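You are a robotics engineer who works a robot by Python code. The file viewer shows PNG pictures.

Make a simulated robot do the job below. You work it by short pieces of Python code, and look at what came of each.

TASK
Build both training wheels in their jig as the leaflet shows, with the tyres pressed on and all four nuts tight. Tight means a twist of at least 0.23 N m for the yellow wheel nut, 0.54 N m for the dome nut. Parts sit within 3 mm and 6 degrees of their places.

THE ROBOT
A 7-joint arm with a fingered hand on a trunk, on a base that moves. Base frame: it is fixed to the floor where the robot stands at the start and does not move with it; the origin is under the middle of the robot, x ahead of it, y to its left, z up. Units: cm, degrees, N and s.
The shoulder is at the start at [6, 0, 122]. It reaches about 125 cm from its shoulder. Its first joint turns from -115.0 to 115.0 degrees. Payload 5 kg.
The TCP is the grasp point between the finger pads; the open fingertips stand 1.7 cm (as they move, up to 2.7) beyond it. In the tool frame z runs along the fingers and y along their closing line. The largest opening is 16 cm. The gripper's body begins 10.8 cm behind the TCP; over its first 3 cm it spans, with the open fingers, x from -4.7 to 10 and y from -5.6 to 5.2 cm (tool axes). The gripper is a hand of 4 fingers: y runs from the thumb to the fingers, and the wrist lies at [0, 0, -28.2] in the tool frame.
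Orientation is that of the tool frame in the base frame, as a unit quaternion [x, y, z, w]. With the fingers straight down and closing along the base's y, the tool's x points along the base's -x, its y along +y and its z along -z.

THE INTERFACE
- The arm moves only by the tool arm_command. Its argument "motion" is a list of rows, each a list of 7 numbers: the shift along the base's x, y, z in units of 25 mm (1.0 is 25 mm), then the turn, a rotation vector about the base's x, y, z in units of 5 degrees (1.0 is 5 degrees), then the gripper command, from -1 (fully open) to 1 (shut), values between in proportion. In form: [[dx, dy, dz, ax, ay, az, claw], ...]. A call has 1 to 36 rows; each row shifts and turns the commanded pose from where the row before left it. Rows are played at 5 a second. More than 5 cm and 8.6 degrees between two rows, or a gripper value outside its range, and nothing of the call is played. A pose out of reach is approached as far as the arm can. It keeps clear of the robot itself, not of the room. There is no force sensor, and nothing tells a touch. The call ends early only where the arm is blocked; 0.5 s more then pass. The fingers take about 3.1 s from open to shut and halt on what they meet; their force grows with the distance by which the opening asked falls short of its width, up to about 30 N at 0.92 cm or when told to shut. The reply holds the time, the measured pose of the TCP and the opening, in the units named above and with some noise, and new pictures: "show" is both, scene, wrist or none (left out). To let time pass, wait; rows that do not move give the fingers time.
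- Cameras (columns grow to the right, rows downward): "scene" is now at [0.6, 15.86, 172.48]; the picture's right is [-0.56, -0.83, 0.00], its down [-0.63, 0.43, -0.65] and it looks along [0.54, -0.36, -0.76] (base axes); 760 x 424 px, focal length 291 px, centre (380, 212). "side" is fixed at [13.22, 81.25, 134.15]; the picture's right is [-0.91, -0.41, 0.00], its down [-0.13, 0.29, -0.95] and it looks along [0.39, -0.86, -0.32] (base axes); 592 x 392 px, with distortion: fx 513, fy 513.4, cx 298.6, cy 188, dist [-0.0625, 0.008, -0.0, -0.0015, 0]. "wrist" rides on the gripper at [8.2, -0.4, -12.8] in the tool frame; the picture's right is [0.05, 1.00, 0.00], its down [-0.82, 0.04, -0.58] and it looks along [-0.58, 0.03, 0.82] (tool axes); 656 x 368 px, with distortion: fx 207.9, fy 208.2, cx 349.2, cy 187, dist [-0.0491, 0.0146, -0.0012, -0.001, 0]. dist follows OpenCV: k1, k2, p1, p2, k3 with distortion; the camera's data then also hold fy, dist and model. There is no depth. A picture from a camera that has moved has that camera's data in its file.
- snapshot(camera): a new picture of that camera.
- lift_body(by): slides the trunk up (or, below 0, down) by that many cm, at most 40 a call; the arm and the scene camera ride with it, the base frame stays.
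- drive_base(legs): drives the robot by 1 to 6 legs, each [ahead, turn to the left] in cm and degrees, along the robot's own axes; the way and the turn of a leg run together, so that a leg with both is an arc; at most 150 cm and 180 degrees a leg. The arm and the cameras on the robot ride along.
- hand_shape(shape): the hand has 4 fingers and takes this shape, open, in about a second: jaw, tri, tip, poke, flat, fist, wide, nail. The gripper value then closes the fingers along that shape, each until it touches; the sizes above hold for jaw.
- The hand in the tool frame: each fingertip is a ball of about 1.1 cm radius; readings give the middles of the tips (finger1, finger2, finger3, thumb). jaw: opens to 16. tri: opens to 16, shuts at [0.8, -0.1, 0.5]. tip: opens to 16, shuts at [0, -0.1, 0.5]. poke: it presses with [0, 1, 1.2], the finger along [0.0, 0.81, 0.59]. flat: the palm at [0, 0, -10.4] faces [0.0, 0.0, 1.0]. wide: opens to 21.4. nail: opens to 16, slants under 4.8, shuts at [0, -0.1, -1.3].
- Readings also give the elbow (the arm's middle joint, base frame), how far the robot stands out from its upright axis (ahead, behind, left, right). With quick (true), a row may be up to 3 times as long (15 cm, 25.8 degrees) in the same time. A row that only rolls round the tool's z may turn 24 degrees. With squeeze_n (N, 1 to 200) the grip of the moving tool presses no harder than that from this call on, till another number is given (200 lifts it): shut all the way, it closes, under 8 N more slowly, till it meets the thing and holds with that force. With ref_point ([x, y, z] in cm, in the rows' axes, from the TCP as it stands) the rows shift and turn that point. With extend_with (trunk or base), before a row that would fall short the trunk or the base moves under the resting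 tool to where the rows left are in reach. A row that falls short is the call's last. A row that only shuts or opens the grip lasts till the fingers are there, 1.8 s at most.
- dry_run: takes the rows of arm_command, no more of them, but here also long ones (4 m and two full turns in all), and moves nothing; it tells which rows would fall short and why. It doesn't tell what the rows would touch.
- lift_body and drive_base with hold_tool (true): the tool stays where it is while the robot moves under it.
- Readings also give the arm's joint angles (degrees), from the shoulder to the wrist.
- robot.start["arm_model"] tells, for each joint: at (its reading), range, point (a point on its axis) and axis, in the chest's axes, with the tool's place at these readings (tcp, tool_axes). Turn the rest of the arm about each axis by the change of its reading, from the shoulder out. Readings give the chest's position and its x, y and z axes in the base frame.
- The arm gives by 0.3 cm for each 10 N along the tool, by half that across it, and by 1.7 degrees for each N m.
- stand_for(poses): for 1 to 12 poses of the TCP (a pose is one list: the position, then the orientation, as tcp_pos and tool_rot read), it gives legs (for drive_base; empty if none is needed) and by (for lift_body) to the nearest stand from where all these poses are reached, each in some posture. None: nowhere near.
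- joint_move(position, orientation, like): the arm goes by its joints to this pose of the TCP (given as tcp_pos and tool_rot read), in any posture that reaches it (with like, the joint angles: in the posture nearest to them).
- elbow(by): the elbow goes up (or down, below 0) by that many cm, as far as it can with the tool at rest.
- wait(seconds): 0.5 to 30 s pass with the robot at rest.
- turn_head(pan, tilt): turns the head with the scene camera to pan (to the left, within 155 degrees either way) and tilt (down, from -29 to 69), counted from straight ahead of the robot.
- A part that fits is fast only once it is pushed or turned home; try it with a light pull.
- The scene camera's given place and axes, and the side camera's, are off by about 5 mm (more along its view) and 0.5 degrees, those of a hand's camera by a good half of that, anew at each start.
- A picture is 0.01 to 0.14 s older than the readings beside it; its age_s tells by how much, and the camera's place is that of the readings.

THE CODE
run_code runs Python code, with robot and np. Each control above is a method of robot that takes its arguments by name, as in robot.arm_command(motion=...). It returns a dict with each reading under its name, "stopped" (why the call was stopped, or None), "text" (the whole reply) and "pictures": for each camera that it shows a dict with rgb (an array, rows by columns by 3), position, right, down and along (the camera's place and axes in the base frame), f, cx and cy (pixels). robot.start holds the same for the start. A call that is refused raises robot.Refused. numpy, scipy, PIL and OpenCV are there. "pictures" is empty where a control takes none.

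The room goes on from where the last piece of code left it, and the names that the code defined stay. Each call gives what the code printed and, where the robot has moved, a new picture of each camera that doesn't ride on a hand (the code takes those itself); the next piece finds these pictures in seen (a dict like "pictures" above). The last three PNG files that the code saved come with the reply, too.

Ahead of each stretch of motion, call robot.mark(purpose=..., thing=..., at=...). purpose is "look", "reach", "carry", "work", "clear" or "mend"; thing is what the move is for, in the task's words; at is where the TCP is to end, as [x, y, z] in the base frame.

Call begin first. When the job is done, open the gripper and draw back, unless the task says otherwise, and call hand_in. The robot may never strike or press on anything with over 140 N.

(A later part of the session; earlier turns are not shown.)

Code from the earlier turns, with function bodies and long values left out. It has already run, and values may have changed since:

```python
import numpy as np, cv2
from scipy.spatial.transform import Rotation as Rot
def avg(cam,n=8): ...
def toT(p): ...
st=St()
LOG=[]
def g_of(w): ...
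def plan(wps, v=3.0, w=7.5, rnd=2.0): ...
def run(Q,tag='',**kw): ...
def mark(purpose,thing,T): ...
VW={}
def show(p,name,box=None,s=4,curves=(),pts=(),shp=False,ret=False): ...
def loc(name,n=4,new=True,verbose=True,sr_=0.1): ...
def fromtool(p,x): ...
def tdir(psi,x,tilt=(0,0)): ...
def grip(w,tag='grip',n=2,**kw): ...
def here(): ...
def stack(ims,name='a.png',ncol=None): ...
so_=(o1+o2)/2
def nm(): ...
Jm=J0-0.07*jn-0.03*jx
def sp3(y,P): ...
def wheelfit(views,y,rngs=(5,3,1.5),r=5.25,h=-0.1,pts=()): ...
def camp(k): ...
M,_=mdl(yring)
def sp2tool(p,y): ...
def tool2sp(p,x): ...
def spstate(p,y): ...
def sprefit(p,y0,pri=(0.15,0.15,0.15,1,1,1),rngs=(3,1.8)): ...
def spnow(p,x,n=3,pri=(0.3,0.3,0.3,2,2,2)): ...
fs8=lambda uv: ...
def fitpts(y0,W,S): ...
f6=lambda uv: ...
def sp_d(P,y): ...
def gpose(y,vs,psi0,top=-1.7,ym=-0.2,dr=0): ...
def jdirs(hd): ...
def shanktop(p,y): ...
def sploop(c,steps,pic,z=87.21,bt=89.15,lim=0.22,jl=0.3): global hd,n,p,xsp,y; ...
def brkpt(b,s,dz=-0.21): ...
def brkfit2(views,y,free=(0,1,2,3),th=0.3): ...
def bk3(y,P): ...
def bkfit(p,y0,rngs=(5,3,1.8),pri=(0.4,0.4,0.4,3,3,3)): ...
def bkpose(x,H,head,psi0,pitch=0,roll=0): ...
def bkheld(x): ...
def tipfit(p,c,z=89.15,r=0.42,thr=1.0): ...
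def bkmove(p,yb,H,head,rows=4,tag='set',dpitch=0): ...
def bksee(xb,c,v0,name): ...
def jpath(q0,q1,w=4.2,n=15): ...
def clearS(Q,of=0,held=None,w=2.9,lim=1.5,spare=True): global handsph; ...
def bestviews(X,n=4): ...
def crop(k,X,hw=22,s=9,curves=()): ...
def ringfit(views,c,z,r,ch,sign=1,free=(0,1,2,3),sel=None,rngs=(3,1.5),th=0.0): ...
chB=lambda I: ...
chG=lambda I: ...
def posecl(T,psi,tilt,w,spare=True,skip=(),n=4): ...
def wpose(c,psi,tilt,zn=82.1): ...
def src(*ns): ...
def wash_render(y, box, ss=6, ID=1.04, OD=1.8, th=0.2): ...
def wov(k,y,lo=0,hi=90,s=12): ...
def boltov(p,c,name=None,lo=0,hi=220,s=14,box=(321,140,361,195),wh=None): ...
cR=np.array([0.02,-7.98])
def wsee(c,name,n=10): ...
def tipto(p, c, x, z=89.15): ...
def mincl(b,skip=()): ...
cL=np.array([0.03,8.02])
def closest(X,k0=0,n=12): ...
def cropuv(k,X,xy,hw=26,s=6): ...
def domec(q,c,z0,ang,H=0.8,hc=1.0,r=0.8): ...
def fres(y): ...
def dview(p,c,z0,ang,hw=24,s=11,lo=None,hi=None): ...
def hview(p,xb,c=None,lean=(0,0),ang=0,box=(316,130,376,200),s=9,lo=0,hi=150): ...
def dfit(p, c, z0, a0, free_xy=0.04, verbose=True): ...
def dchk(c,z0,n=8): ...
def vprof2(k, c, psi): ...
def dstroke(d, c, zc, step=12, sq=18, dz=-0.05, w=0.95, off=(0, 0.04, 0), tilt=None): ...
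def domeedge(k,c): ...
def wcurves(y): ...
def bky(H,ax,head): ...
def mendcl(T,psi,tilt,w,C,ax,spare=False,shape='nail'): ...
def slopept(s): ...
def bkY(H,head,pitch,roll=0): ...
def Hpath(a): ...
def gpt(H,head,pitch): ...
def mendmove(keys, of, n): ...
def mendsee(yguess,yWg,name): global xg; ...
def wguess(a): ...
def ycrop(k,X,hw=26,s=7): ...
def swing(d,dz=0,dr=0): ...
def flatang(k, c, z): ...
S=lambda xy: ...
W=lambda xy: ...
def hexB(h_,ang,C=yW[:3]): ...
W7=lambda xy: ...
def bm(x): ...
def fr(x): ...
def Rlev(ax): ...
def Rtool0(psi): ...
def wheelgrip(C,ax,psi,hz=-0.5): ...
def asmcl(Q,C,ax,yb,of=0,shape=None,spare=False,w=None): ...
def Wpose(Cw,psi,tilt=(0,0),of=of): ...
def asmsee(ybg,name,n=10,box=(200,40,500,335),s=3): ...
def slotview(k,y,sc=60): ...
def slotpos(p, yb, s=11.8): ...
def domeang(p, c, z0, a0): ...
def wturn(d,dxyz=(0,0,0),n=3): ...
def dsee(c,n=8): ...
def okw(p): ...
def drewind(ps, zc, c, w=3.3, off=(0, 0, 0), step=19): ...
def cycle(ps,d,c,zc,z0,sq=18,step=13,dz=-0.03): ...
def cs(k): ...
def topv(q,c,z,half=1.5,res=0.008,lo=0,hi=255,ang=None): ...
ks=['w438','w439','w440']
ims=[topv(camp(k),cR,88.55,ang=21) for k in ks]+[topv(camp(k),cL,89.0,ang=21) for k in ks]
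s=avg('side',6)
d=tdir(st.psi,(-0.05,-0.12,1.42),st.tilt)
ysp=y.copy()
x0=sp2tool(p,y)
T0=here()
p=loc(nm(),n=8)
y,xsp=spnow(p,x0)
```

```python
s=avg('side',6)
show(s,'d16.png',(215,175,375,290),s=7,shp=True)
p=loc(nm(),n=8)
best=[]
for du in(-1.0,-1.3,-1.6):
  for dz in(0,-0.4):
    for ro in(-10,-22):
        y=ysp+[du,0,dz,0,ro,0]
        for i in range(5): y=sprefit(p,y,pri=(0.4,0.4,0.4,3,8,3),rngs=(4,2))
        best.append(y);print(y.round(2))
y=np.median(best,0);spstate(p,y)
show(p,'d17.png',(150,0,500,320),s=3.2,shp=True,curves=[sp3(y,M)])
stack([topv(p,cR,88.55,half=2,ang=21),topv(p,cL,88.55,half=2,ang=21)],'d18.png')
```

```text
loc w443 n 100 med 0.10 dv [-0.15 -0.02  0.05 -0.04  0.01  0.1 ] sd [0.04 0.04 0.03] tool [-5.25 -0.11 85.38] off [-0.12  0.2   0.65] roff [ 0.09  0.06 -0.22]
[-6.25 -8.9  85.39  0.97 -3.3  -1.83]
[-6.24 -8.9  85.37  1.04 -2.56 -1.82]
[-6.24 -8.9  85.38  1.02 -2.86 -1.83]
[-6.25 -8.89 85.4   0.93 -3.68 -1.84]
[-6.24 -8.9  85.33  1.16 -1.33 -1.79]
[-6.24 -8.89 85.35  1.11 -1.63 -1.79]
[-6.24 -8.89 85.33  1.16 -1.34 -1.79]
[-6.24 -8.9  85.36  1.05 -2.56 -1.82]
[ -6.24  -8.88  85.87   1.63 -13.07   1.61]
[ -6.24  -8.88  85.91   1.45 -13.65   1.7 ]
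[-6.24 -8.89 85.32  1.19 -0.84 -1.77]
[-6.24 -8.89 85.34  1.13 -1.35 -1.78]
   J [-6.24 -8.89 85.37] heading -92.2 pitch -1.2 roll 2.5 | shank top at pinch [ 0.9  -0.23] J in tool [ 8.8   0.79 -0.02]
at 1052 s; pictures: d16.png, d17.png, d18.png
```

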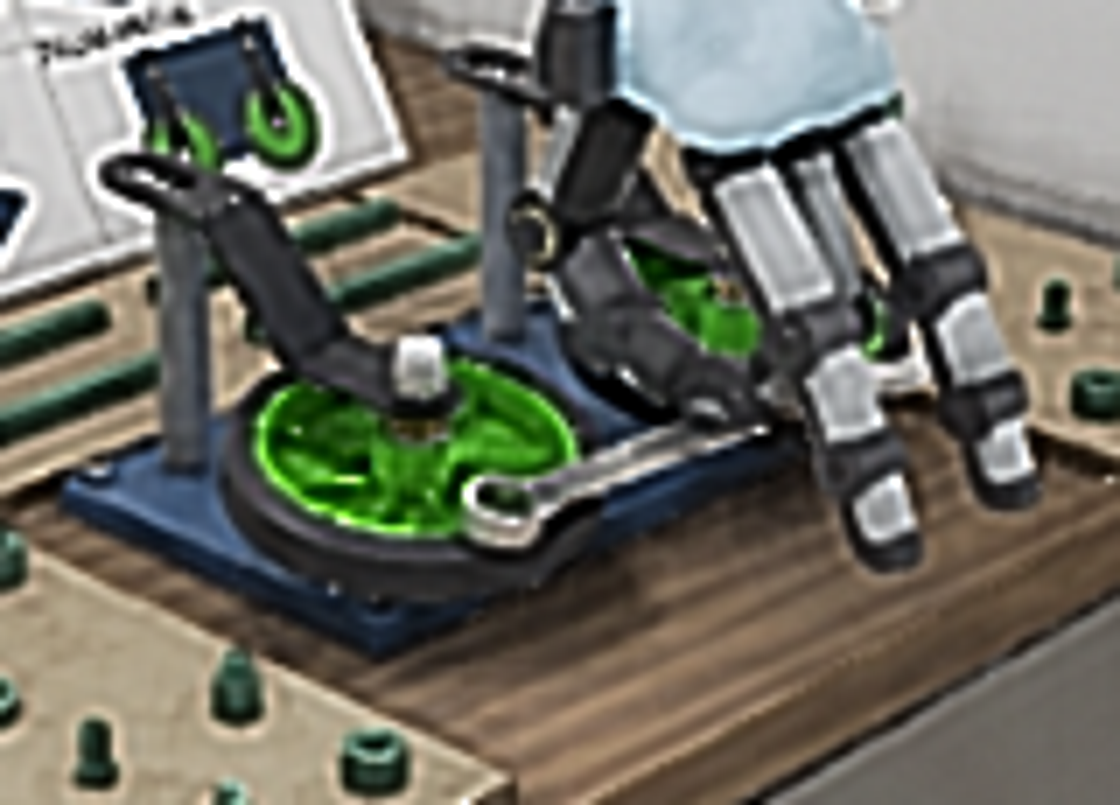

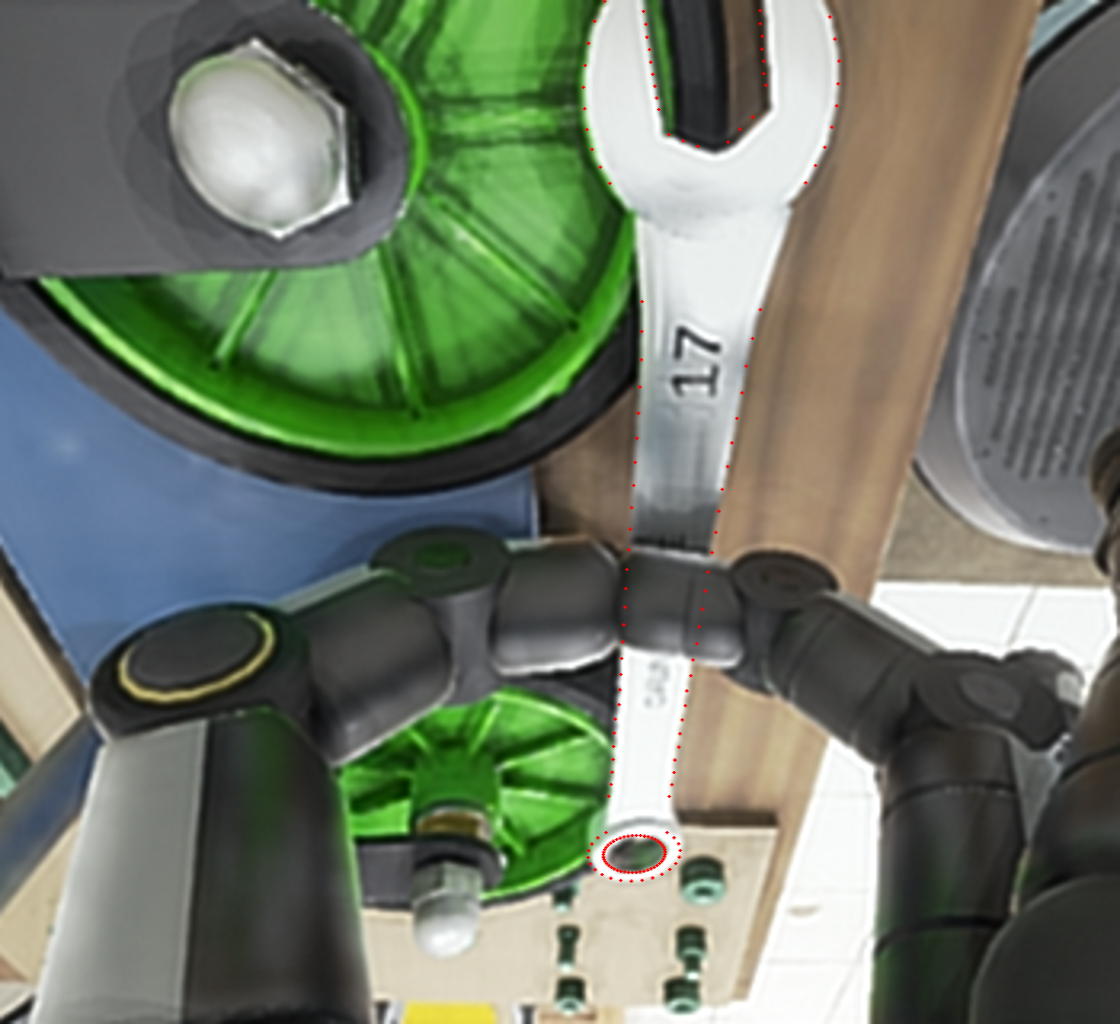

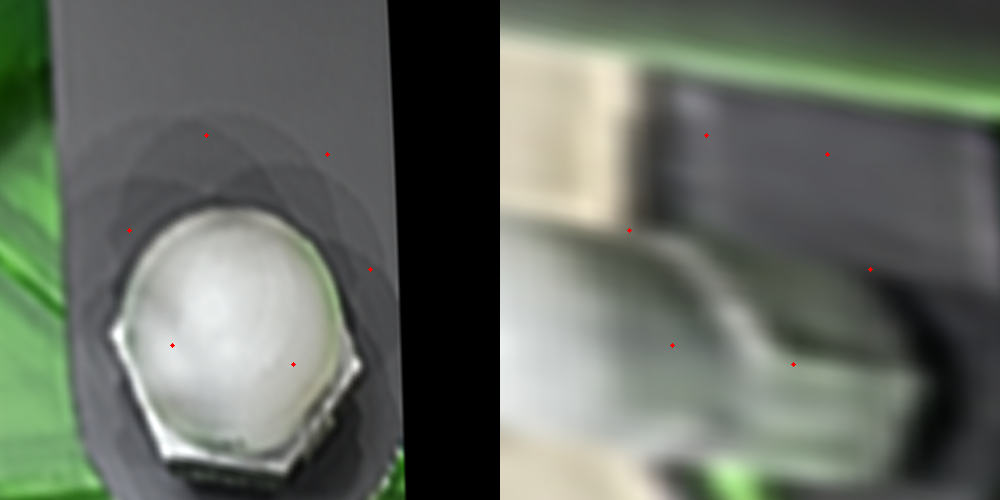

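```python
ysp=y.copy();T0=here()
mark('mend','spanner',T0+st.off+[0.35,0,1.0])
run(np.array([np.r_[T0+np.array([0.42,0.0,1])*dz,st.psi,st.tilt,1.0] for dz in(0.1,0.25,0.42,0.6,0.78,0.9)]),'ease up')
p=loc(nm(),n=8);s=avg('side',6)
best=[]
for du in(0.2,0.5):
  for dz in(0.4,0.9):
    for ro in(0,-10):
        y=ysp+[du,0,dz,0,ro,0]
        for i in range(5): y=sprefit(p,y,pri=(0.4,0.4,0.4,3,8,3),rngs=(4,2))
        best.append(y);print(y.round(2))
y=np.median(best,0);spstate(p,y)
show(s,'d16.png',(215,175,375,290),s=6,shp=True)
show(p,'d17.png',(150,0,500,320),s=3.0,shp=True,curves=[sp3(y,M)])
stack([topv(p,cR,88.55,half=2,ang=21),topv(p,cL,88.55,half=2,ang=21)],'d18.png')
```

```text
ease up t 1053.2 T [-4.83  0.03 86.27] err [-0.07  0.35  0.64] rot [ 0.06 -0.04 -0.08] w 0.01 j7 115.5 
  ELBOW [-21.81  27.34 147.89]
 loc w444 n 104 med 0.12 dv [-0.02  0.03  0.01 -0.04  0.06  0.08] sd [0.04 0.05 0.03] tool [-4.98 -0.12 86.27] off [-0.22  0.2   0.64] roff [ 0.07  0.03 -0.23]
[-6.28 -8.85 85.65  0.24 -9.31 -1.96]
[-6.28 -8.85 85.64  0.27 -9.11 -1.95]
[-6.28 -8.85 85.65  0.24 -9.37 -1.96]
[-6.28 -8.85 85.66  0.22 -9.58 -1.96]
[-6.28 -8.85 85.63  0.29 -9.   -1.96]
[-6.28 -8.85 85.65  0.24 -9.22 -1.95]
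[-6.28 -8.85 85.65  0.24 -9.25 -1.95]
[ -6.28  -8.85  85.75  -0.06 -10.85  -1.93]
   J [-6.28 -8.85 85.65] heading -92.3 pitch -0.5 roll 9.3 | shank top at pinch [1.2  0.51] J in tool [8.76 1.1  0.58]
at 1053 s; pictures: scene, side, d16.png, d17.png, d18.png
```

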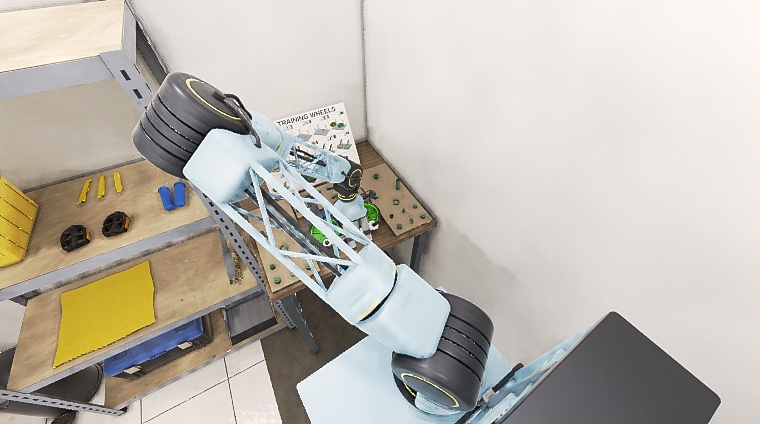

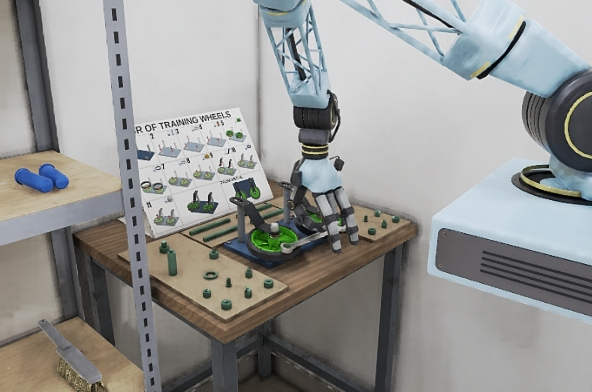

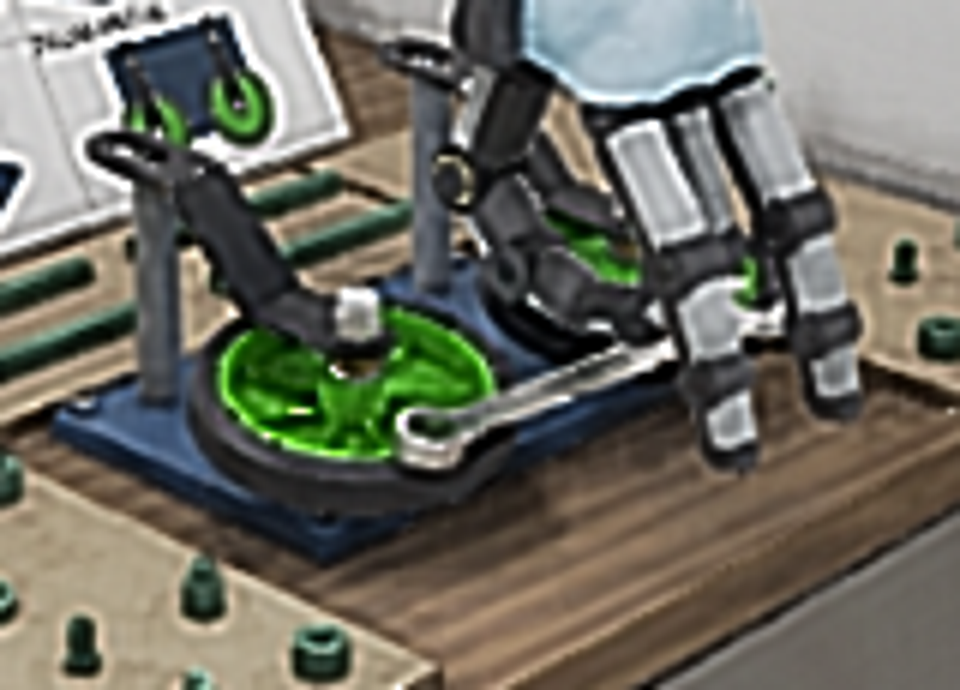

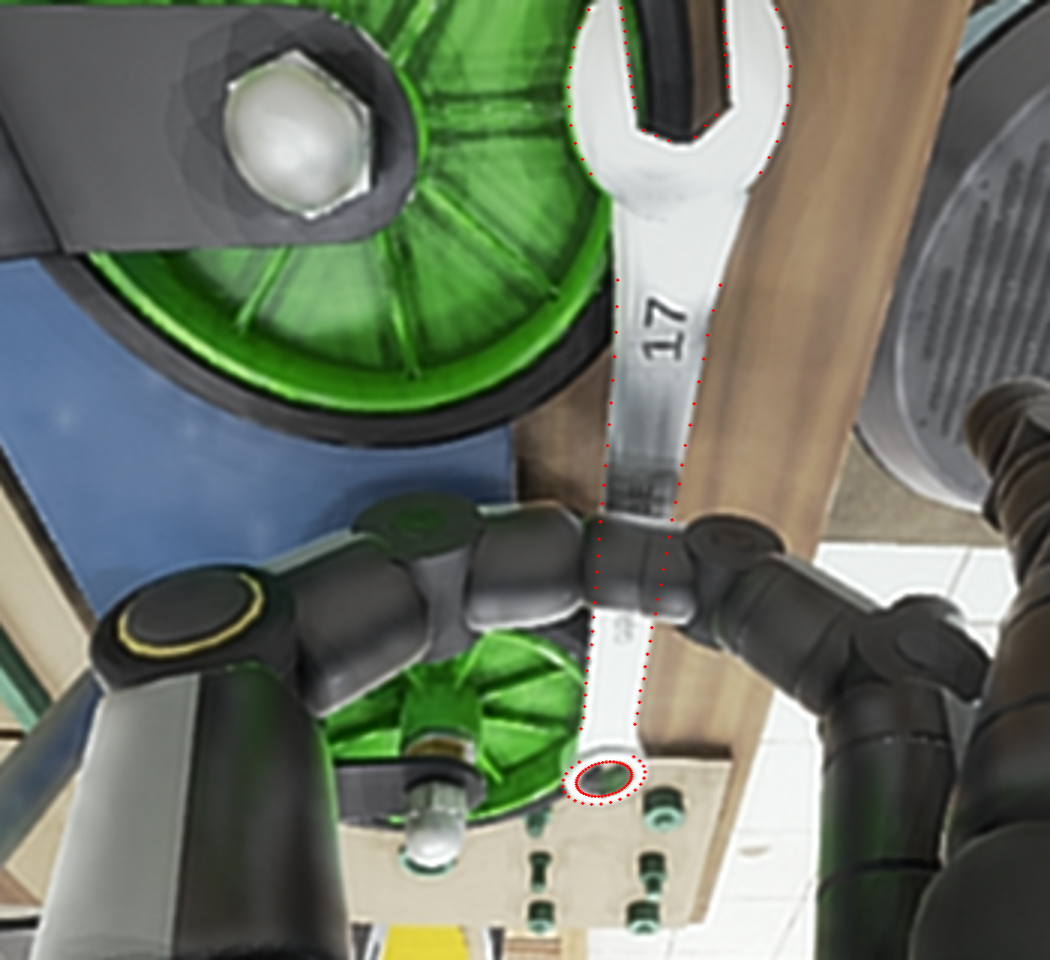

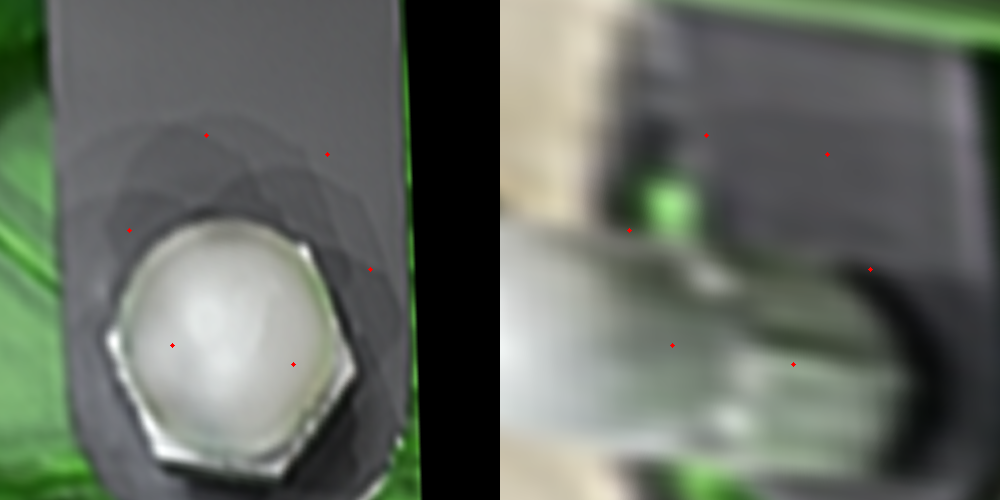

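```python
ysp=y.copy()
ims=[]
for k in ('w310','w311','w313','w441'):
    q=camp(k);t=VW[k]['read']['fingertips'];print(k,t[1],t[3],VW[k]['read'].get('opening'))
    im=show(q,'',(295,0,395,300),s=4,shp=True,ret=True);cv2.putText(im,k,(3,14),0,0.5,(255,0,0),1);ims.append(im)
stack(ims,'d19.png',4)
print(VW['w441']['read'].keys())
```

```text
w310 [0.11, 2.47, -1.1] [-0.01, -2.73, -1.41] None
w311 [0.02, 1.64, -1.18] [0.0, -1.99, -1.41] None
w313 [0.02, 1.64, -1.18] [0.0, -1.99, -1.41] None
w441 [0.03, 2.35, -1.07] [0.01, -2.48, -1.44] None
dict_keys(['stopped', 't', 'tcp_pos', 'tool_rot', 'width', 'shape', 'fingertips', 'joint angles', 'elbow', "joints allow a turn about the tool's z of", 'trunk travel left (down, up)', 'robot x, y, heading', 'stands out', 'chest position', 'chest axes', 'head pan, tilt'])
at 1053 s; pictures: d19.png
```

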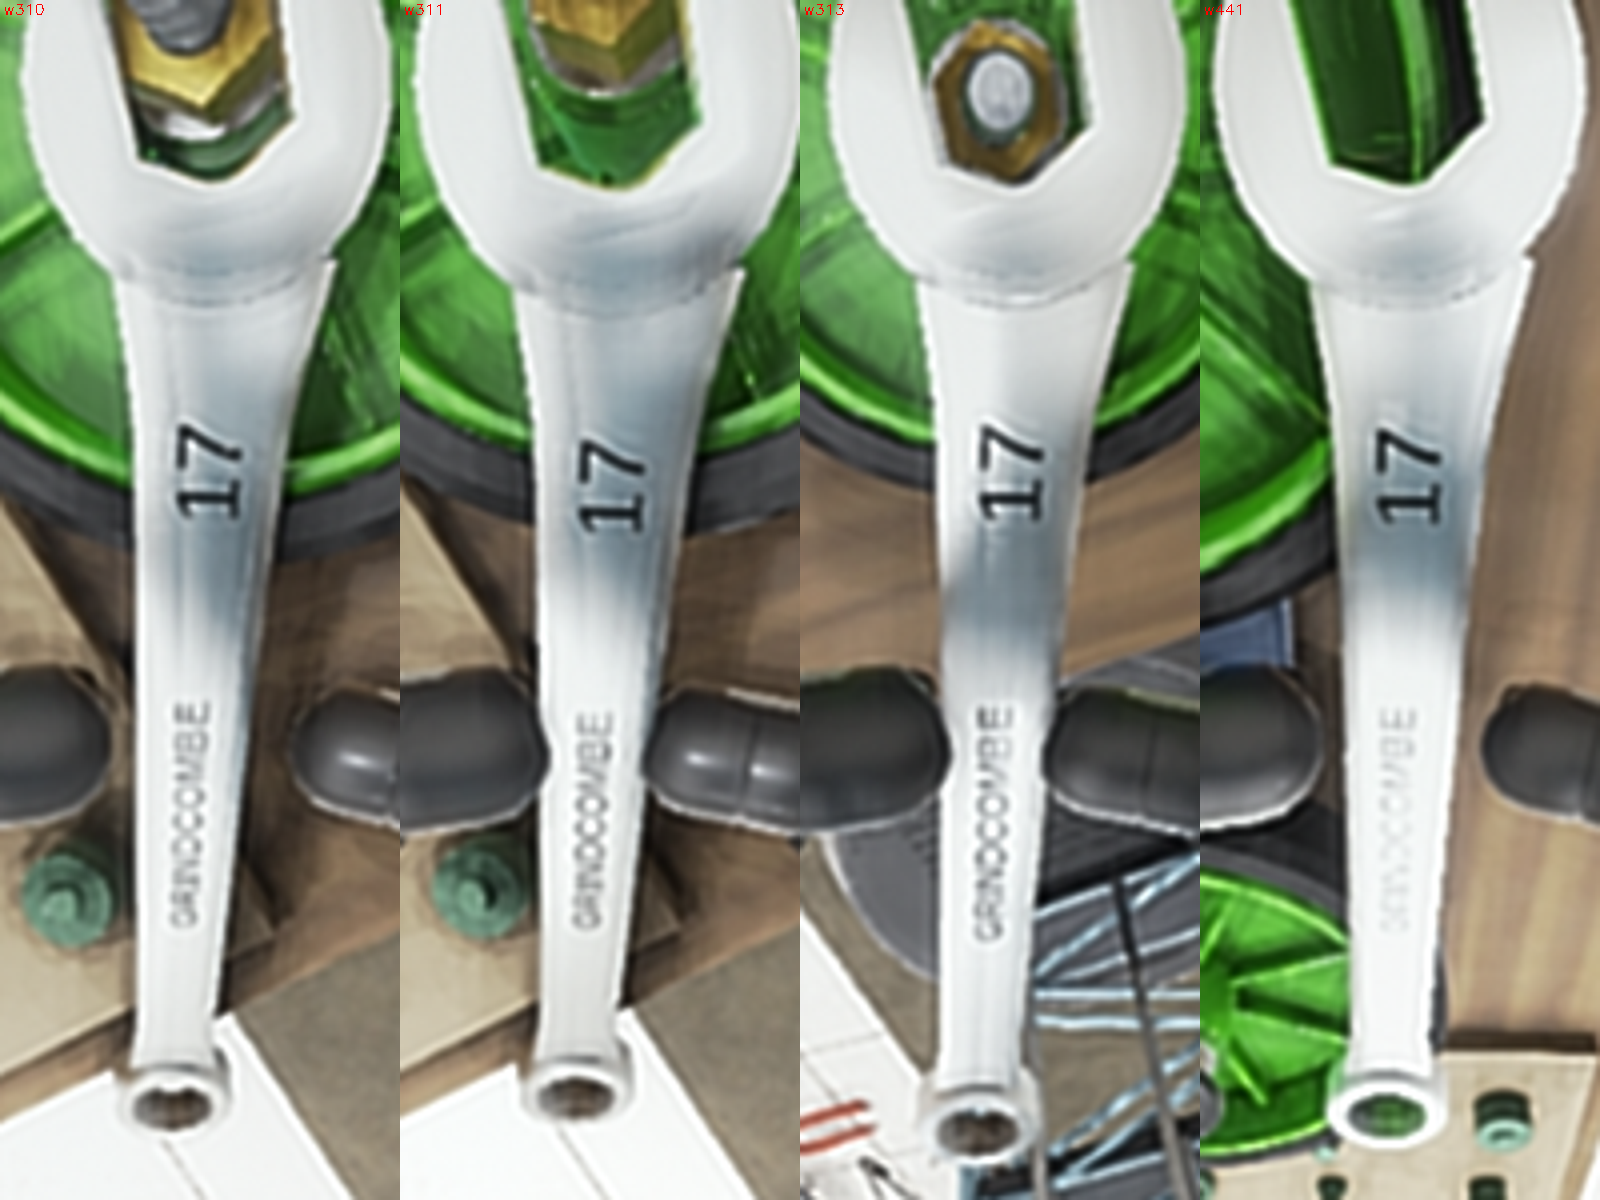

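```python
for i in list(range(230,268))+list(range(326,345))+list(range(360,374))+list(range(len(LOG)-8,len(LOG))):
    l=LOG[i];r=l[4];t=np.array(r['fingertips']);print(i,l[0],'t %.1f'%r['t'],'T',toT(l[1]).round(1),'g %.2f'%l[3],r['shape'],'f2',t[1][1:],'th',t[3][1:],'w',r.get('width'))
```

```text
230 open t 458.8 T [-0.  -7.9 88. ] g 0.55 jaw f2 [2.87 0.61] th [-3.06  0.44] w 3.57
231 open t 459.5 T [-0.  -7.9 88.6] g 0.55 jaw f2 [2.87 0.61] th [-3.09  0.4 ] w 3.58
232 to spanner t 464.5 T [-10.   -0.6  84. ] g 0.60 jaw f2 [2.79 0.53] th [-2.87  0.36] w 3.27
233 down t 465.6 T [-10.   -0.6  81.4] g 0.62 jaw f2 [2.63 0.63] th [-2.63  0.34] w 3.03
234 level t 466.3 T [-10.1  -0.7  81.5] g 0.62 jaw f2 [2.47 0.62] th [-2.82  0.36] w 2.95
235 even t 467.0 T [-10.1  -0.7  81.4] g 0.69 jaw f2 [2.07 0.51] th [-1.78  0.06] w 2.42
236 grip t 468.3 T [-10.1  -0.7  81.4] g 1.00 jaw f2 [1.24 0.69] th [-2.23  0.35] w 1.27
237 lift t 469.8 T [-10.2  -0.7  82.8] g 1.00 jaw f2 [0.71 0.57] th [-1.57  0.33] w 0.0
238 up t 470.9 T [-10.   -0.3  89. ] g 1.00 jaw f2 [1.12 0.69] th [-0.61  0.13] w 0.0
239 hover t 476.3 T [-10.   -0.5  82.3] g 0.65 nail f2 [ 2.51 -1.25] th [-2.67 -1.34] w 2.88
240 down t 477.7 T [-9.7 -0.4 79.8] g 0.65 nail f2 [ 2.51 -1.25] th [-2.67 -1.34] w 2.88
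241 down t 478.0 T [-9.7 -0.5 79.6] g 0.65 nail f2 [ 2.51 -1.25] th [-2.65 -1.41] w 2.92
242 grip t 479.3 T [-9.7 -0.5 79.6] g 1.00 nail f2 [ 1.43 -1.25] th [-2.05 -1.54] w 1.36
243 lift t 480.5 T [-10.   -0.5  81.6] g 1.00 nail f2 [ 1.45 -1.22] th [-2.   -1.47] w 1.02
244 grip t 481.3 T [-10.   -0.5  81.6] g 1.00 nail f2 [ 1.45 -1.22] th [-1.94 -1.44] w 0.9
245 to right nut t 486.3 T [ -6.3 -13.9  89.3] g 1.00 nail f2 [ 1.45 -1.22] th [-1.91 -1.31] w 0.86
246 down t 487.3 T [ -6.5 -13.9  87.1] g 1.00 nail f2 [ 1.45 -1.22] th [-1.91 -1.31] w 0.86
247 align t 487.9 T [ -6.5 -13.8  86.9] g 1.00 nail f2 [ 1.45 -1.22] th [-1.91 -1.31] w 0.86
248 down t 489.0 T [ -6.5 -13.8  86.3] g 1.00 nail f2 [ 1.44 -1.09] th [-1.81 -1.39] w 0.74
249 seat t 490.1 T [ -6.4 -13.7  86.4] g 1.00 nail f2 [ 0.51 -1.61] th [-1.33 -1.55] w 0.12
250 up t 491.6 T [ -7.9 -13.7  93.4] g 1.00 nail f2 [ 0.51 -1.31] th [-1.14 -1.5 ] w 0.0
251 turn t 496.6 T [-11.2 -14.4  91.3] g 0.50 jaw f2 [3.02 0.64] th [-2.97  0.28] w 3.98
252 turn t 498.0 T [-11.8 -14.8  89.7] g 0.58 jaw f2 [2.74 0.61] th [-2.94  0.4 ] w 3.4
253 turn t 501.7 T [-11.6 -14.8  88.4] g 0.61 jaw f2 [2.57 0.55] th [-2.75  0.46] w 3.16
254 hover t 502.8 T [-10.9 -14.5  86.3] g 0.62 jaw f2 [2.57 0.55] th [-2.75  0.46] w 3.11
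255 down t 504.5 T [ -9.6 -14.   82.9] g 0.65 jaw f2 [2.52 0.67] th [-2.62  0.39] w 2.86
256 grip t 506.0 T [ -9.7 -13.8  83. ] g 1.00 jaw f2 [1.84 0.58] th [-1.77  0.27] w 1.74
257 lift t 507.7 T [-11.1 -12.   85.7] g 1.00 jaw f2 [1.2  0.62] th [-1.24  0.38] w 0.2
258 to bolt t 510.4 T [-7.3 -8.  88.8] g 1.00 jaw f2 [1.22 0.84] th [-0.58  0.32] w 0.0
259 behind bolt t 520.8 T [-5.6 -8.1 86.8] g 0.98 jaw f2 [1.32 0.93] th [-0.98  0.35] w 0.0
260 hinge t 522.7 T [-3.4 -8.  88.2] g 0.98 jaw f2 [1.32 0.93] th [-0.81  0.41] w 0.0
261 hinge t 524.2 T [-2.1 -8.4 88.6] g 0.98 jaw f2 [1.32 0.93] th [-0.81  0.41] w 0.0
262 ease t 529.4 T [-2.9 -8.4 88.5] g 0.98 jaw f2 [1.49 0.91] th [-0.81  0.41] w 0.0
263 hinge t 534.6 T [-1.6 -8.4 88.4] g 0.98 jaw f2 [1.38 0.85] th [-0.81  0.41] w 0.0
264 open t 538.3 T [-0.1 -8.  88.5] g 0.62 jaw f2 [2.53 0.68] th [-2.75  0.35] w 2.92
265 down t 539.4 T [-0.1 -8.  87.4] g 0.71 jaw f2 [2.21 0.62] th [-2.34  0.46] w 2.23
266 grip t 540.7 T [-0.1 -8.  87.4] g 1.00 jaw f2 [1.76 0.74] th [-2.    0.45] w 0.85
267 press t 542.6 T [-0.1 -8.  86.9] g 0.81 jaw f2 [2.03 0.76] th [-1.98  0.31] w 1.65
326 shut t 624.1 T [ 0.2  8.  87.4] g 1.00 tip f2 [0.8  0.42] th [-1.53  0.18] w 1.04
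327 press t 625.2 T [ 0.2  8.  86.5] g 1.00 tip f2 [0.87 0.35] th [-1.53  0.18] w 1.13
328 turn t 626.0 T [ 0.2  8.  86.5] g 1.00 tip f2 [0.87 0.35] th [-1.35  0.11] w 1.15
329 turn t 626.6 T [ 0.2  8.1 86.5] g 1.00 tip f2 [0.82 0.33] th [-1.35  0.11] w 1.16
330 turn t 627.4 T [ 0.1  8.2 86.5] g 1.00 tip f2 [0.85 0.35] th [-1.35  0.11] w 1.18
331 turn t 628.0 T [ 0.1  8.2 86.1] g 1.00 tip f2 [0.83 0.28] th [-1.21 -0.08] w 1.38
332 turn t 628.8 T [-0.   8.3 85.6] g 1.00 tip f2 [0.91 0.26] th [-1.21 -0.08] w 1.42
333 turn t 629.6 T [-0.2  8.4 85.6] g 1.00 tip f2 [0.91 0.26] th [-1.11 -0.11] w 1.43
334 release t 630.9 T [ 0.   8.  88.2] g 0.62 tip f2 [2.58 0.72] th [-2.81  0.4 ] w 3.02
335 look t 634.8 T [-20. -13.  93.] g 0.62 tip f2 [2.58 0.72] th [-2.81  0.4 ] w 2.95
336 turn base t 639.3 T [-20. -13.  93.] g 0.62 tip f2 [2.58 0.72] th [-2.81  0.4 ] w 2.95
337 back t 641.6 T [-50.5  -8.8  93.1] g 0.62 tip f2 [2.58 0.72] th [-2.81  0.4 ] w 2.95
338 trunk t 648.0 T [-50.5  -8.8  53.1] g -1.00 nail f2 [8.95 0.65] th [-9.2  0.4] w 15.98
339 trunk t 650.4 T [-50.5  -8.8  38.1] g -1.00 nail f2 [8.95 0.65] th [-9.2  0.4] w 15.98
340 to spanner t 654.9 T [-19.5 -16.3   8. ] g 0.62 nail f2 [ 2.51 -1.17] th [-2.73 -1.41] w 2.98
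341 hover t 656.6 T [-18.3 -17.3   1. ] g 0.66 nail f2 [ 2.43 -1.18] th [-2.62 -1.38] w 2.7
342 down t 657.7 T [-18.4 -17.5  -0.7] g 0.66 nail f2 [ 2.43 -1.18] th [-2.62 -1.38] w 2.78
343 seat t 658.4 T [-18.4 -17.5  -0.9] g 0.66 nail f2 [ 2.43 -1.18] th [-2.56 -1.46] w 2.84
344 grip t 659.7 T [-18.4 -17.5  -0.9] g 1.00 nail f2 [ 1.49 -1.37] th [-2.09 -1.41] w 1.46
360 spanner t 688.3 T [-6.2 14.2 86.3] g 1.00 nail f2 [ 1.43 -1.21] th [-1.89 -1.37] w 0.94
361 spanner t 689.1 T [-5.9 14.5 86.3] g 1.00 nail f2 [ 1.37 -1.11] th [-1.89 -1.37] w 0.93
362 spanner t 689.8 T [-6.3 14.1 86.3] g 1.00 nail f2 [ 1.37 -1.11] th [-1.89 -1.37] w 0.93
363 off t 691.3 T [-6.5 13.9 87.5] g 1.00 nail f2 [ 0.91 -1.53] th [-1.69 -1.59] w 0.72
364 to spanner t 694.9 T [-7.7 13.5 84.5] g 0.59 nail f2 [ 2.71 -1.09] th [-2.91 -1.31] w 3.19
365 in t 696.3 T [-6.8 13.4 82.5] g 0.65 nail f2 [ 2.47 -1.1 ] th [-2.73 -1.41] w 2.88
366 centre t 697.1 T [-6.7 13.4 82.5] g 0.71 nail f2 [ 2.25 -1.15] th [-2.45 -1.38] w 2.34
367 grip t 699.0 T [-6.7 13.4 82.5] g 1.00 nail f2 [ 1.64 -1.18] th [-1.99 -1.41] w 1.37
368 test t 700.5 T [-6.8 13.5 83.1] g 1.00 nail f2 [ 1.64 -1.18] th [-1.99 -1.41] w 1.36
369 lift t 702.1 T [-6.9 13.5 85.6] g 1.00 nail f2 [ 1.64 -1.18] th [-1.99 -1.41] w 1.36
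370 to nut t 705.6 T [-8.  -5.3 89.4] g 1.00 nail f2 [ 1.64 -1.18] th [-1.99 -1.41] w 1.36
371 move t 706.9 T [-8.3 -5.5 86.6] g 1.00 nail f2 [ 1.64 -1.18] th [-1.99 -1.41] w 1.36
372 move t 708.0 T [-8.2 -5.5 86.1] g 1.00 nail f2 [ 1.64 -1.18] th [-1.99 -1.41] w 1.36
373 move t 709.0 T [-8.2 -5.6 85.7] g 1.00 nail f2 [ 1.64 -1.18] th [-1.99 -1.41] w 1.36
507 lift t 1042.5 T [-10.   -0.4  82.7] g 1.00 nail f2 [ 1.33 -1.2 ] th [-1.97 -1.28] w 0.86
508 to tyres t 1044.4 T [-5.4 -0.4 86. ] g 1.00 nail f2 [ 1.33 -1.2 ] th [-1.97 -1.28] w 0.85
509 set t 1045.4 T [-5.2 -0.4 85.4] g 1.00 nail f2 [ 1.33 -1.2 ] th [-1.97 -1.28] w 0.85
510 grip t 1047.2 T [-5.2 -0.4 85.4] g 0.68 nail f2 [ 2.35 -1.07] th [-2.58 -1.38] w 2.54
511 in t 1048.6 T [-5.1 -0.3 84. ] g 0.68 nail f2 [ 2.35 -1.07] th [-2.48 -1.44] w 2.54
512 grip t 1050.3 T [-5.1 -0.3 84. ] g 1.00 nail f2 [ 0.96 -1.13] th [-1.59 -1.37] w 0.4
513 test t 1051.6 T [-5.1 -0.3 84.7] g 1.00 nail f2 [ 0.55 -1.39] th [-1.17 -1.51] w 0.01
514 ease up t 1053.2 T [-4.8 -0.3 85.6] g 1.00 nail f2 [ 0.35 -1.25] th [-1.02 -1.49] w 0.01
at 1053 s; pictures: none, as the robot has not moved
```

```python
def ballsp(T,ps,tl,y,tips=((0,1.64,-1.16),(0,-1.99,-1.41))):
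    # ball middles in the spanner's frame: across (from the shank's middle), height over the shank's top
    out=[]
    for t in tips:
        P=np.array(T)+tdir(ps,t,tl);d=Rot.from_rotvec(y[3:],degrees=True).inv().apply(P-y[:3])+Jm
        out.append([d[0]-(-10.04+0.007*d[1]),d[1],d[2]-(80.89+0.013*d[1])])
    return np.round(out,2)
for dr in(-4,0,4):
    T,ps,tl,nn=gpose(ysp,-0.5,-271,top=-1.58,ym=-0.05,dr=dr);print(dr,T.round(2),round(ps,1),np.round(tl,1),ballsp(T,ps,tl,ysp).tolist())
# the earlier grip that held
for k in('w310','w311','w313'):
    q=camp(k);x=np.array([8.7,-0.55,-1.6,124.98,-128.96,-0.19]);yy=tool2sp(q,x)
    for i in range(8): yy=sprefit(q,yy,pri=(0.3,0.3,0.3,3,5,3),rngs=(4,2))
    P=[fromtool(q,np.array(t)) for t in((0,1.64,-1.16),(0,-1.99,-1.41))];d=Rot.from_rotvec(yy[3:],degrees=True).inv().apply(np.array(P)-yy[:3])+Jm
    print(k,np.c_[d[:,0]+10.04,d[:,1],d[:,2]-(80.89+0.013*d[:,1])].round(2).tolist(),shanktop(q,yy).round(2))
q=camp('w441');yy=np.array([-4.78,-8.95,86.3,0,-1.6,0.7])
for i in range(8): yy=sprefit(q,yy,pri=(0.3,0.3,0.3,3,5,3),rngs=(4,2))
P=[fromtool(q,np.array(t)) for t in((0,1.64,-1.16),(0,-1.99,-1.41))];d=Rot.from_rotvec(yy[3:],degrees=True).inv().apply(np.array(P)-yy[:3])+Jm
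print('w441',yy.round(2),np.c_[d[:,0]+10.04,d[:,1],d[:,2]-(80.89+0.013*d[:,1])].round(2).tolist(),shanktop(q,yy).round(2))
```

```text
-4 [-6.08 -0.04 84.19] -272.3 [ 5.3 -1.2] [[-1.72, -0.48, -0.3], [1.92, -0.51, -0.3]]
0 [-5.97 -0.05 84.2 ] -272.3 [ 9.3 -1.2] [[-1.69, -0.48, -0.42], [1.94, -0.51, -0.17]]
4 [-5.86 -0.05 84.22] -272.3 [13.3 -1.2] [[-1.66, -0.48, -0.54], [1.95, -0.51, -0.03]]
w310 [[-1.86, -0.46, -0.34], [1.78, -0.49, -0.24]] [-0.2  -1.58]
w311 [[-1.81, -0.48, -0.56], [1.83, -0.53, -0.42]] [-0.15 -1.77]
w313 [[-1.8, -0.5, -0.47], [1.83, -0.54, -0.42]] [-0.13 -1.73]
w441 [-4.78 -8.95 86.31 -0.04 -1.77  0.65] [[-1.72, -0.45, -0.48], [1.91, -0.57, -0.34]] [-0.06 -1.69]
at 1053 s; pictures: none, as the robot has not moved
```

```python
of=st.off.copy()
T,ps,tl,nn=gpose(ysp,-0.5,-271,top=-1.66,ym=-0.08,dr=-4);print(T,ps,tl,nn)
Q=plan([(here()+[-0.3,0,0.4],None,1.6,None),(T-of+2.4*nn,ps,3.0,tl)],v=0.6,w=1.6,rnd=0.3);print(len(Q),Q[-1].round(2))
mark('mend','spanner',T);run(Q,'over spanner')
def refit(p,y,pri=(0.2,0.2,0.2,2,3,2),n=6):
    y=y.copy()
    for i in range(n): y=sprefit(p,y,pri=pri)
    return y
def balls(p,y,tips=None):
    t=np.array(p['read']['fingertips']);tips=tips or (t[1],t[3])
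    P=[fromtool(p,np.array(a)) for a in tips];d=Rot.from_rotvec(y[3:],degrees=True).inv().apply(np.array(P)-y[:3])+Jm
    return np.c_[d[:,0]+10.04-0.007*d[:,1],d[:,1],d[:,2]-(80.89+0.013*d[:,1])].round(2).tolist()
p=loc(nm(),n=8);y=refit(p,ysp);spstate(p,y);print(y-ysp,st.last['fingertips'],balls(p,y));show(p,'d20.png',(200,0,480,320),s=3.2,shp=True,curves=[sp3(y,M)])
```

```text
[-6.1  -0.04 84.11] -272.25755775581825 (np.float64(5.273120503159429), np.float64(-1.1978230313267557)) [-0.09 -0.02  1.  ]
7 [  -6.1    -0.28   85.85 -272.26    5.27   -1.2     0.62]
over spanner t 1055.1 T [-6.17  0.13 86.37] err [-0.07  0.41  0.52] rot [-0.07  0.05 -0.1 ] w 2.51 j7 105.6 
  ELBOW [-22.82  25.64 150.4 ]
 loc w445 n 99 med 0.10 dv [ 0.    0.04  0.02 -0.05  0.01 -0.01] sd [0.04 0.06 0.04] tool [-6.26  0.01 86.44] off [-0.16  0.29  0.59] roff [-0.16  0.06 -0.11]
   J [-6.27 -8.86 85.64] heading -92.2 pitch -0.5 roll 9.8 | shank top at pinch [-0.01  0.69] J in tool [ 8.88 -0.29  0.67]
[ 0.01 -0.01 -0.01 -0.   -0.56  0.17] [[2.95, 12.27, -1.3], [-0.03, 2.48, -1.19], [-3.03, 11.9, -1.02], [-0.06, -2.72, -1.41]] [[-2.33, -0.36, 2.08], [2.87, -0.39, 1.88]]
at 1055 s; pictures: scene, side, d20.png
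```

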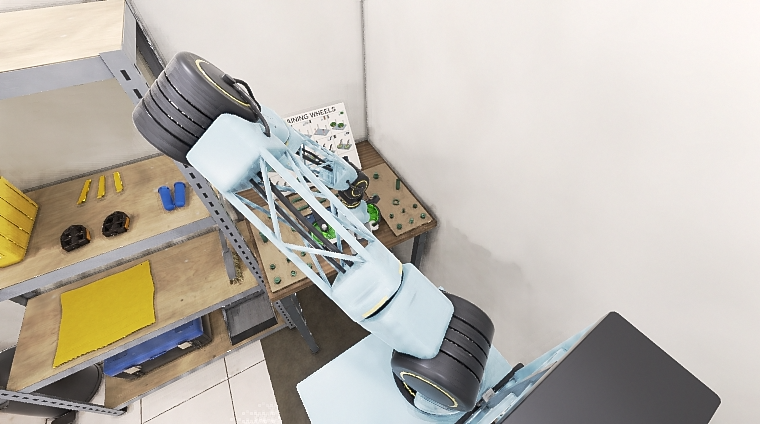

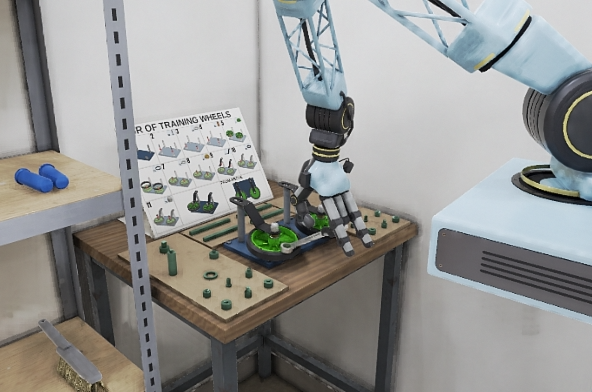

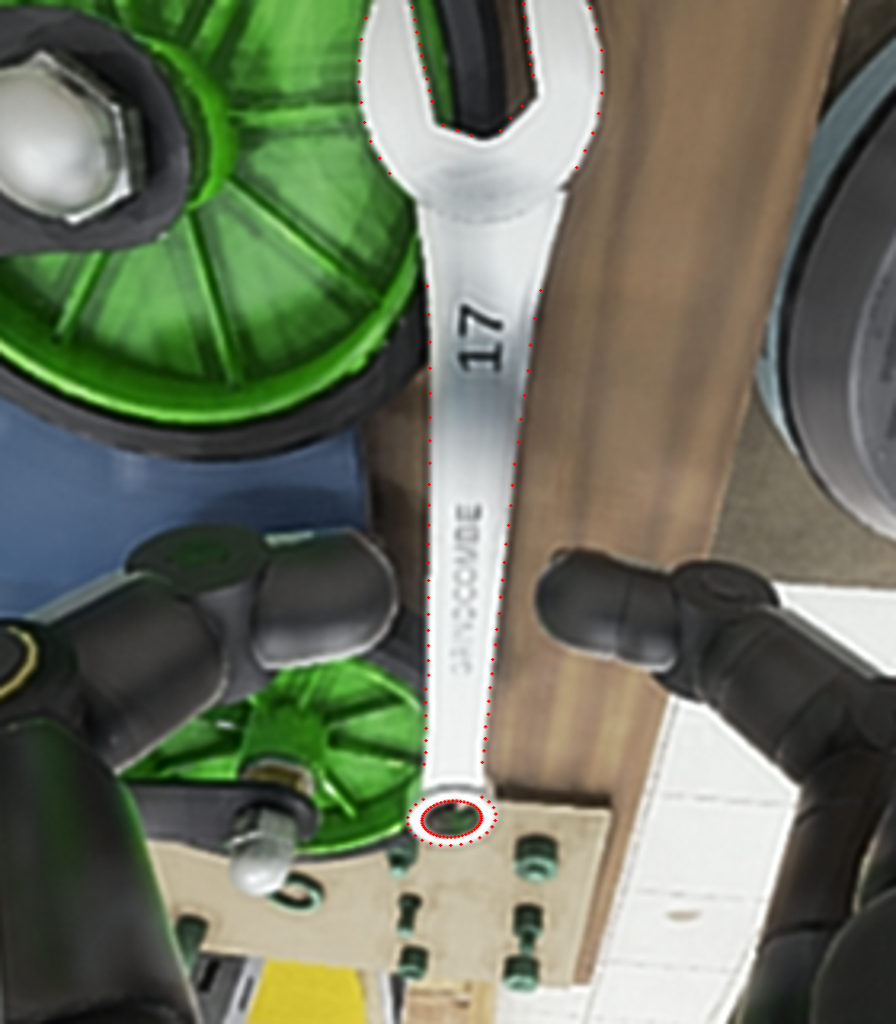

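```python
ysp=y.copy();T0=here();d=tdir(st.psi,(0.08,0.05,2.33),st.tilt)
run(np.array([np.r_[T0+d*a,st.psi,st.tilt,g_of(w)] for a,w in((0.12,3),(0.35,3),(0.6,3),(0.8,3),(0.94,2.6),(1,2.25),(1,2.25))]),'in')
p=loc(nm(),n=8);y=refit(p,ysp);spstate(p,y);print(y-ysp,st.last['fingertips'],balls(p,y),balls(p,y,((0,1.64,-1.16),(0,-1.99,-1.41))))
stack([show(p,'',(200,0,480,320),s=3.0,shp=True,curves=[sp3(y,M)],ret=True),show(p,'',(305,155,385,220),s=10,shp=False,ret=True)],'d21.png')
```

```text
in t 1056.9 T [-5.9  -0.06 84.07] err [0.04 0.25 0.54] rot [-0.22  0.02 -0.2 ] w 2.23 j7 103.2 
  ELBOW [-21.27  24.9  148.88]
 loc w446 n 112 med 0.10 dv [-0.19  0.    0.05  0.05  0.01 -0.01] sd [0.03 0.04 0.03] tool [-6.04 -0.12 84.17] off [-0.1   0.2   0.64] roff [-0.13  0.08 -0.12]
   J [-6.26 -8.87 85.63] heading -92.1 pitch -0.5 roll 10.2 | shank top at pinch [-0.01 -1.58] J in tool [ 8.72 -0.29 -1.61]
[ 0.01 -0.   -0.01  0.   -0.41  0.02] [[3.08, 12.52, -1.49], [-0.09, 2.14, -1.24], [-3.0, 12.37, -1.39], [0.0, -2.36, -1.41]] [[-2.17, -0.44, -0.15], [2.33, -0.58, -0.38]] [[-1.68, -0.53, -0.27], [1.96, -0.58, -0.34]]
at 1057 s; pictures: scene, side, d21.png
```

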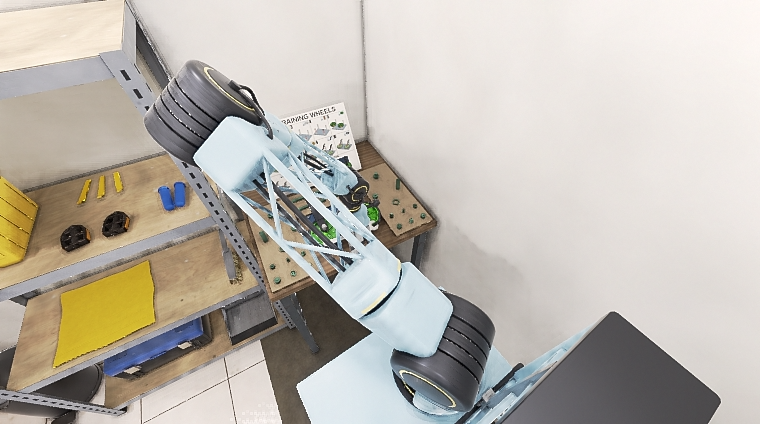

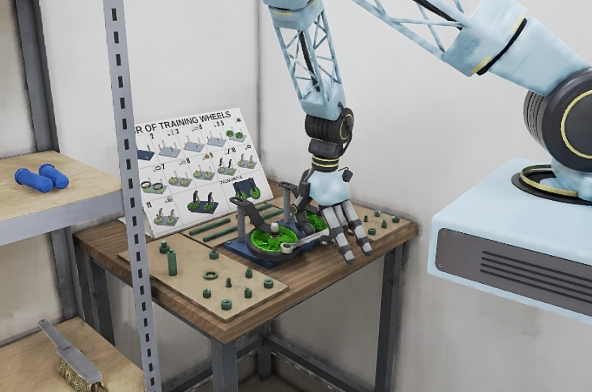

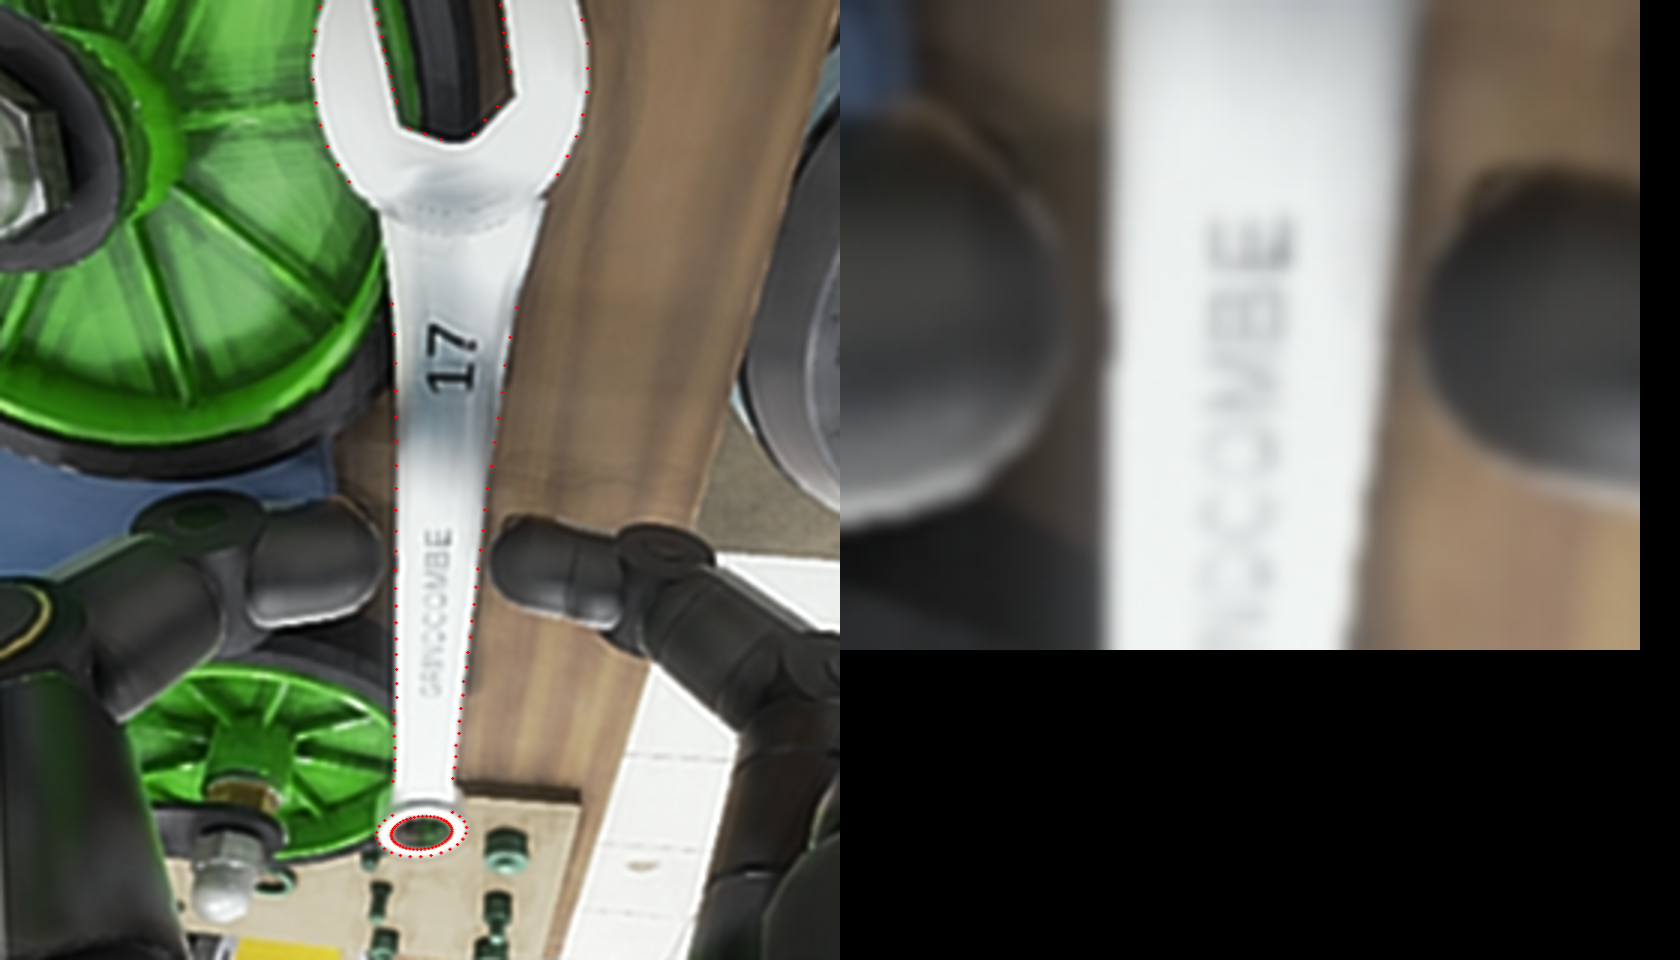

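```python
ysp=y.copy();T1=here()+tdir(st.psi,(0,0.02,0.12),st.tilt)
run(np.array([np.r_[T1,st.psi,st.tilt,g_of(1.85)]]*2),'narrow',squeeze_n=7)
p=loc(nm(),n=8);y=refit(p,ysp);spstate(p,y);print(y-ysp,st.last['fingertips'],balls(p,y,((0,1.64,-1.16),(0,-1.99,-1.41))))
stack([show(p,'',(200,0,480,320),s=3.0,shp=True,curves=[sp3(y,M)],ret=True),show(p,'',(305,155,385,220),s=10,shp=False,ret=True)],'d21.png')
```

```text
narrow t 1057.9 T [-5.92 -0.1  84.04] err [0.03 0.21 0.63] rot [-0.22  0.02 -0.2 ] w 1.95 j7 103.0 
  ELBOW [-21.46  24.97 148.62]
 loc w447 n 103 med 0.09 dv [-0.13  0.12 -0.04  0.07  0.02 -0.06] sd [0.04 0.05 0.03] tool [-6.05 -0.08 84.05] off [-0.1   0.23  0.64] roff [-0.16  0.07 -0.13]
   J [-6.24 -8.84 85.65] heading -92.1 pitch -0.5 roll 9.0 | shank top at pinch [-0.03 -1.71] J in tool [ 8.72 -0.32 -1.73]
[0.01 0.03 0.02 0.02 1.28 0.04] [[3.01, 12.08, -1.06], [0.02, 1.96, -1.16], [-2.99, 11.82, -0.87], [0.04, -2.2, -1.42]] [[-1.71, -0.53, -0.44], [1.93, -0.57, -0.43]]
at 1058 s; pictures: scene, side, d21.png
```

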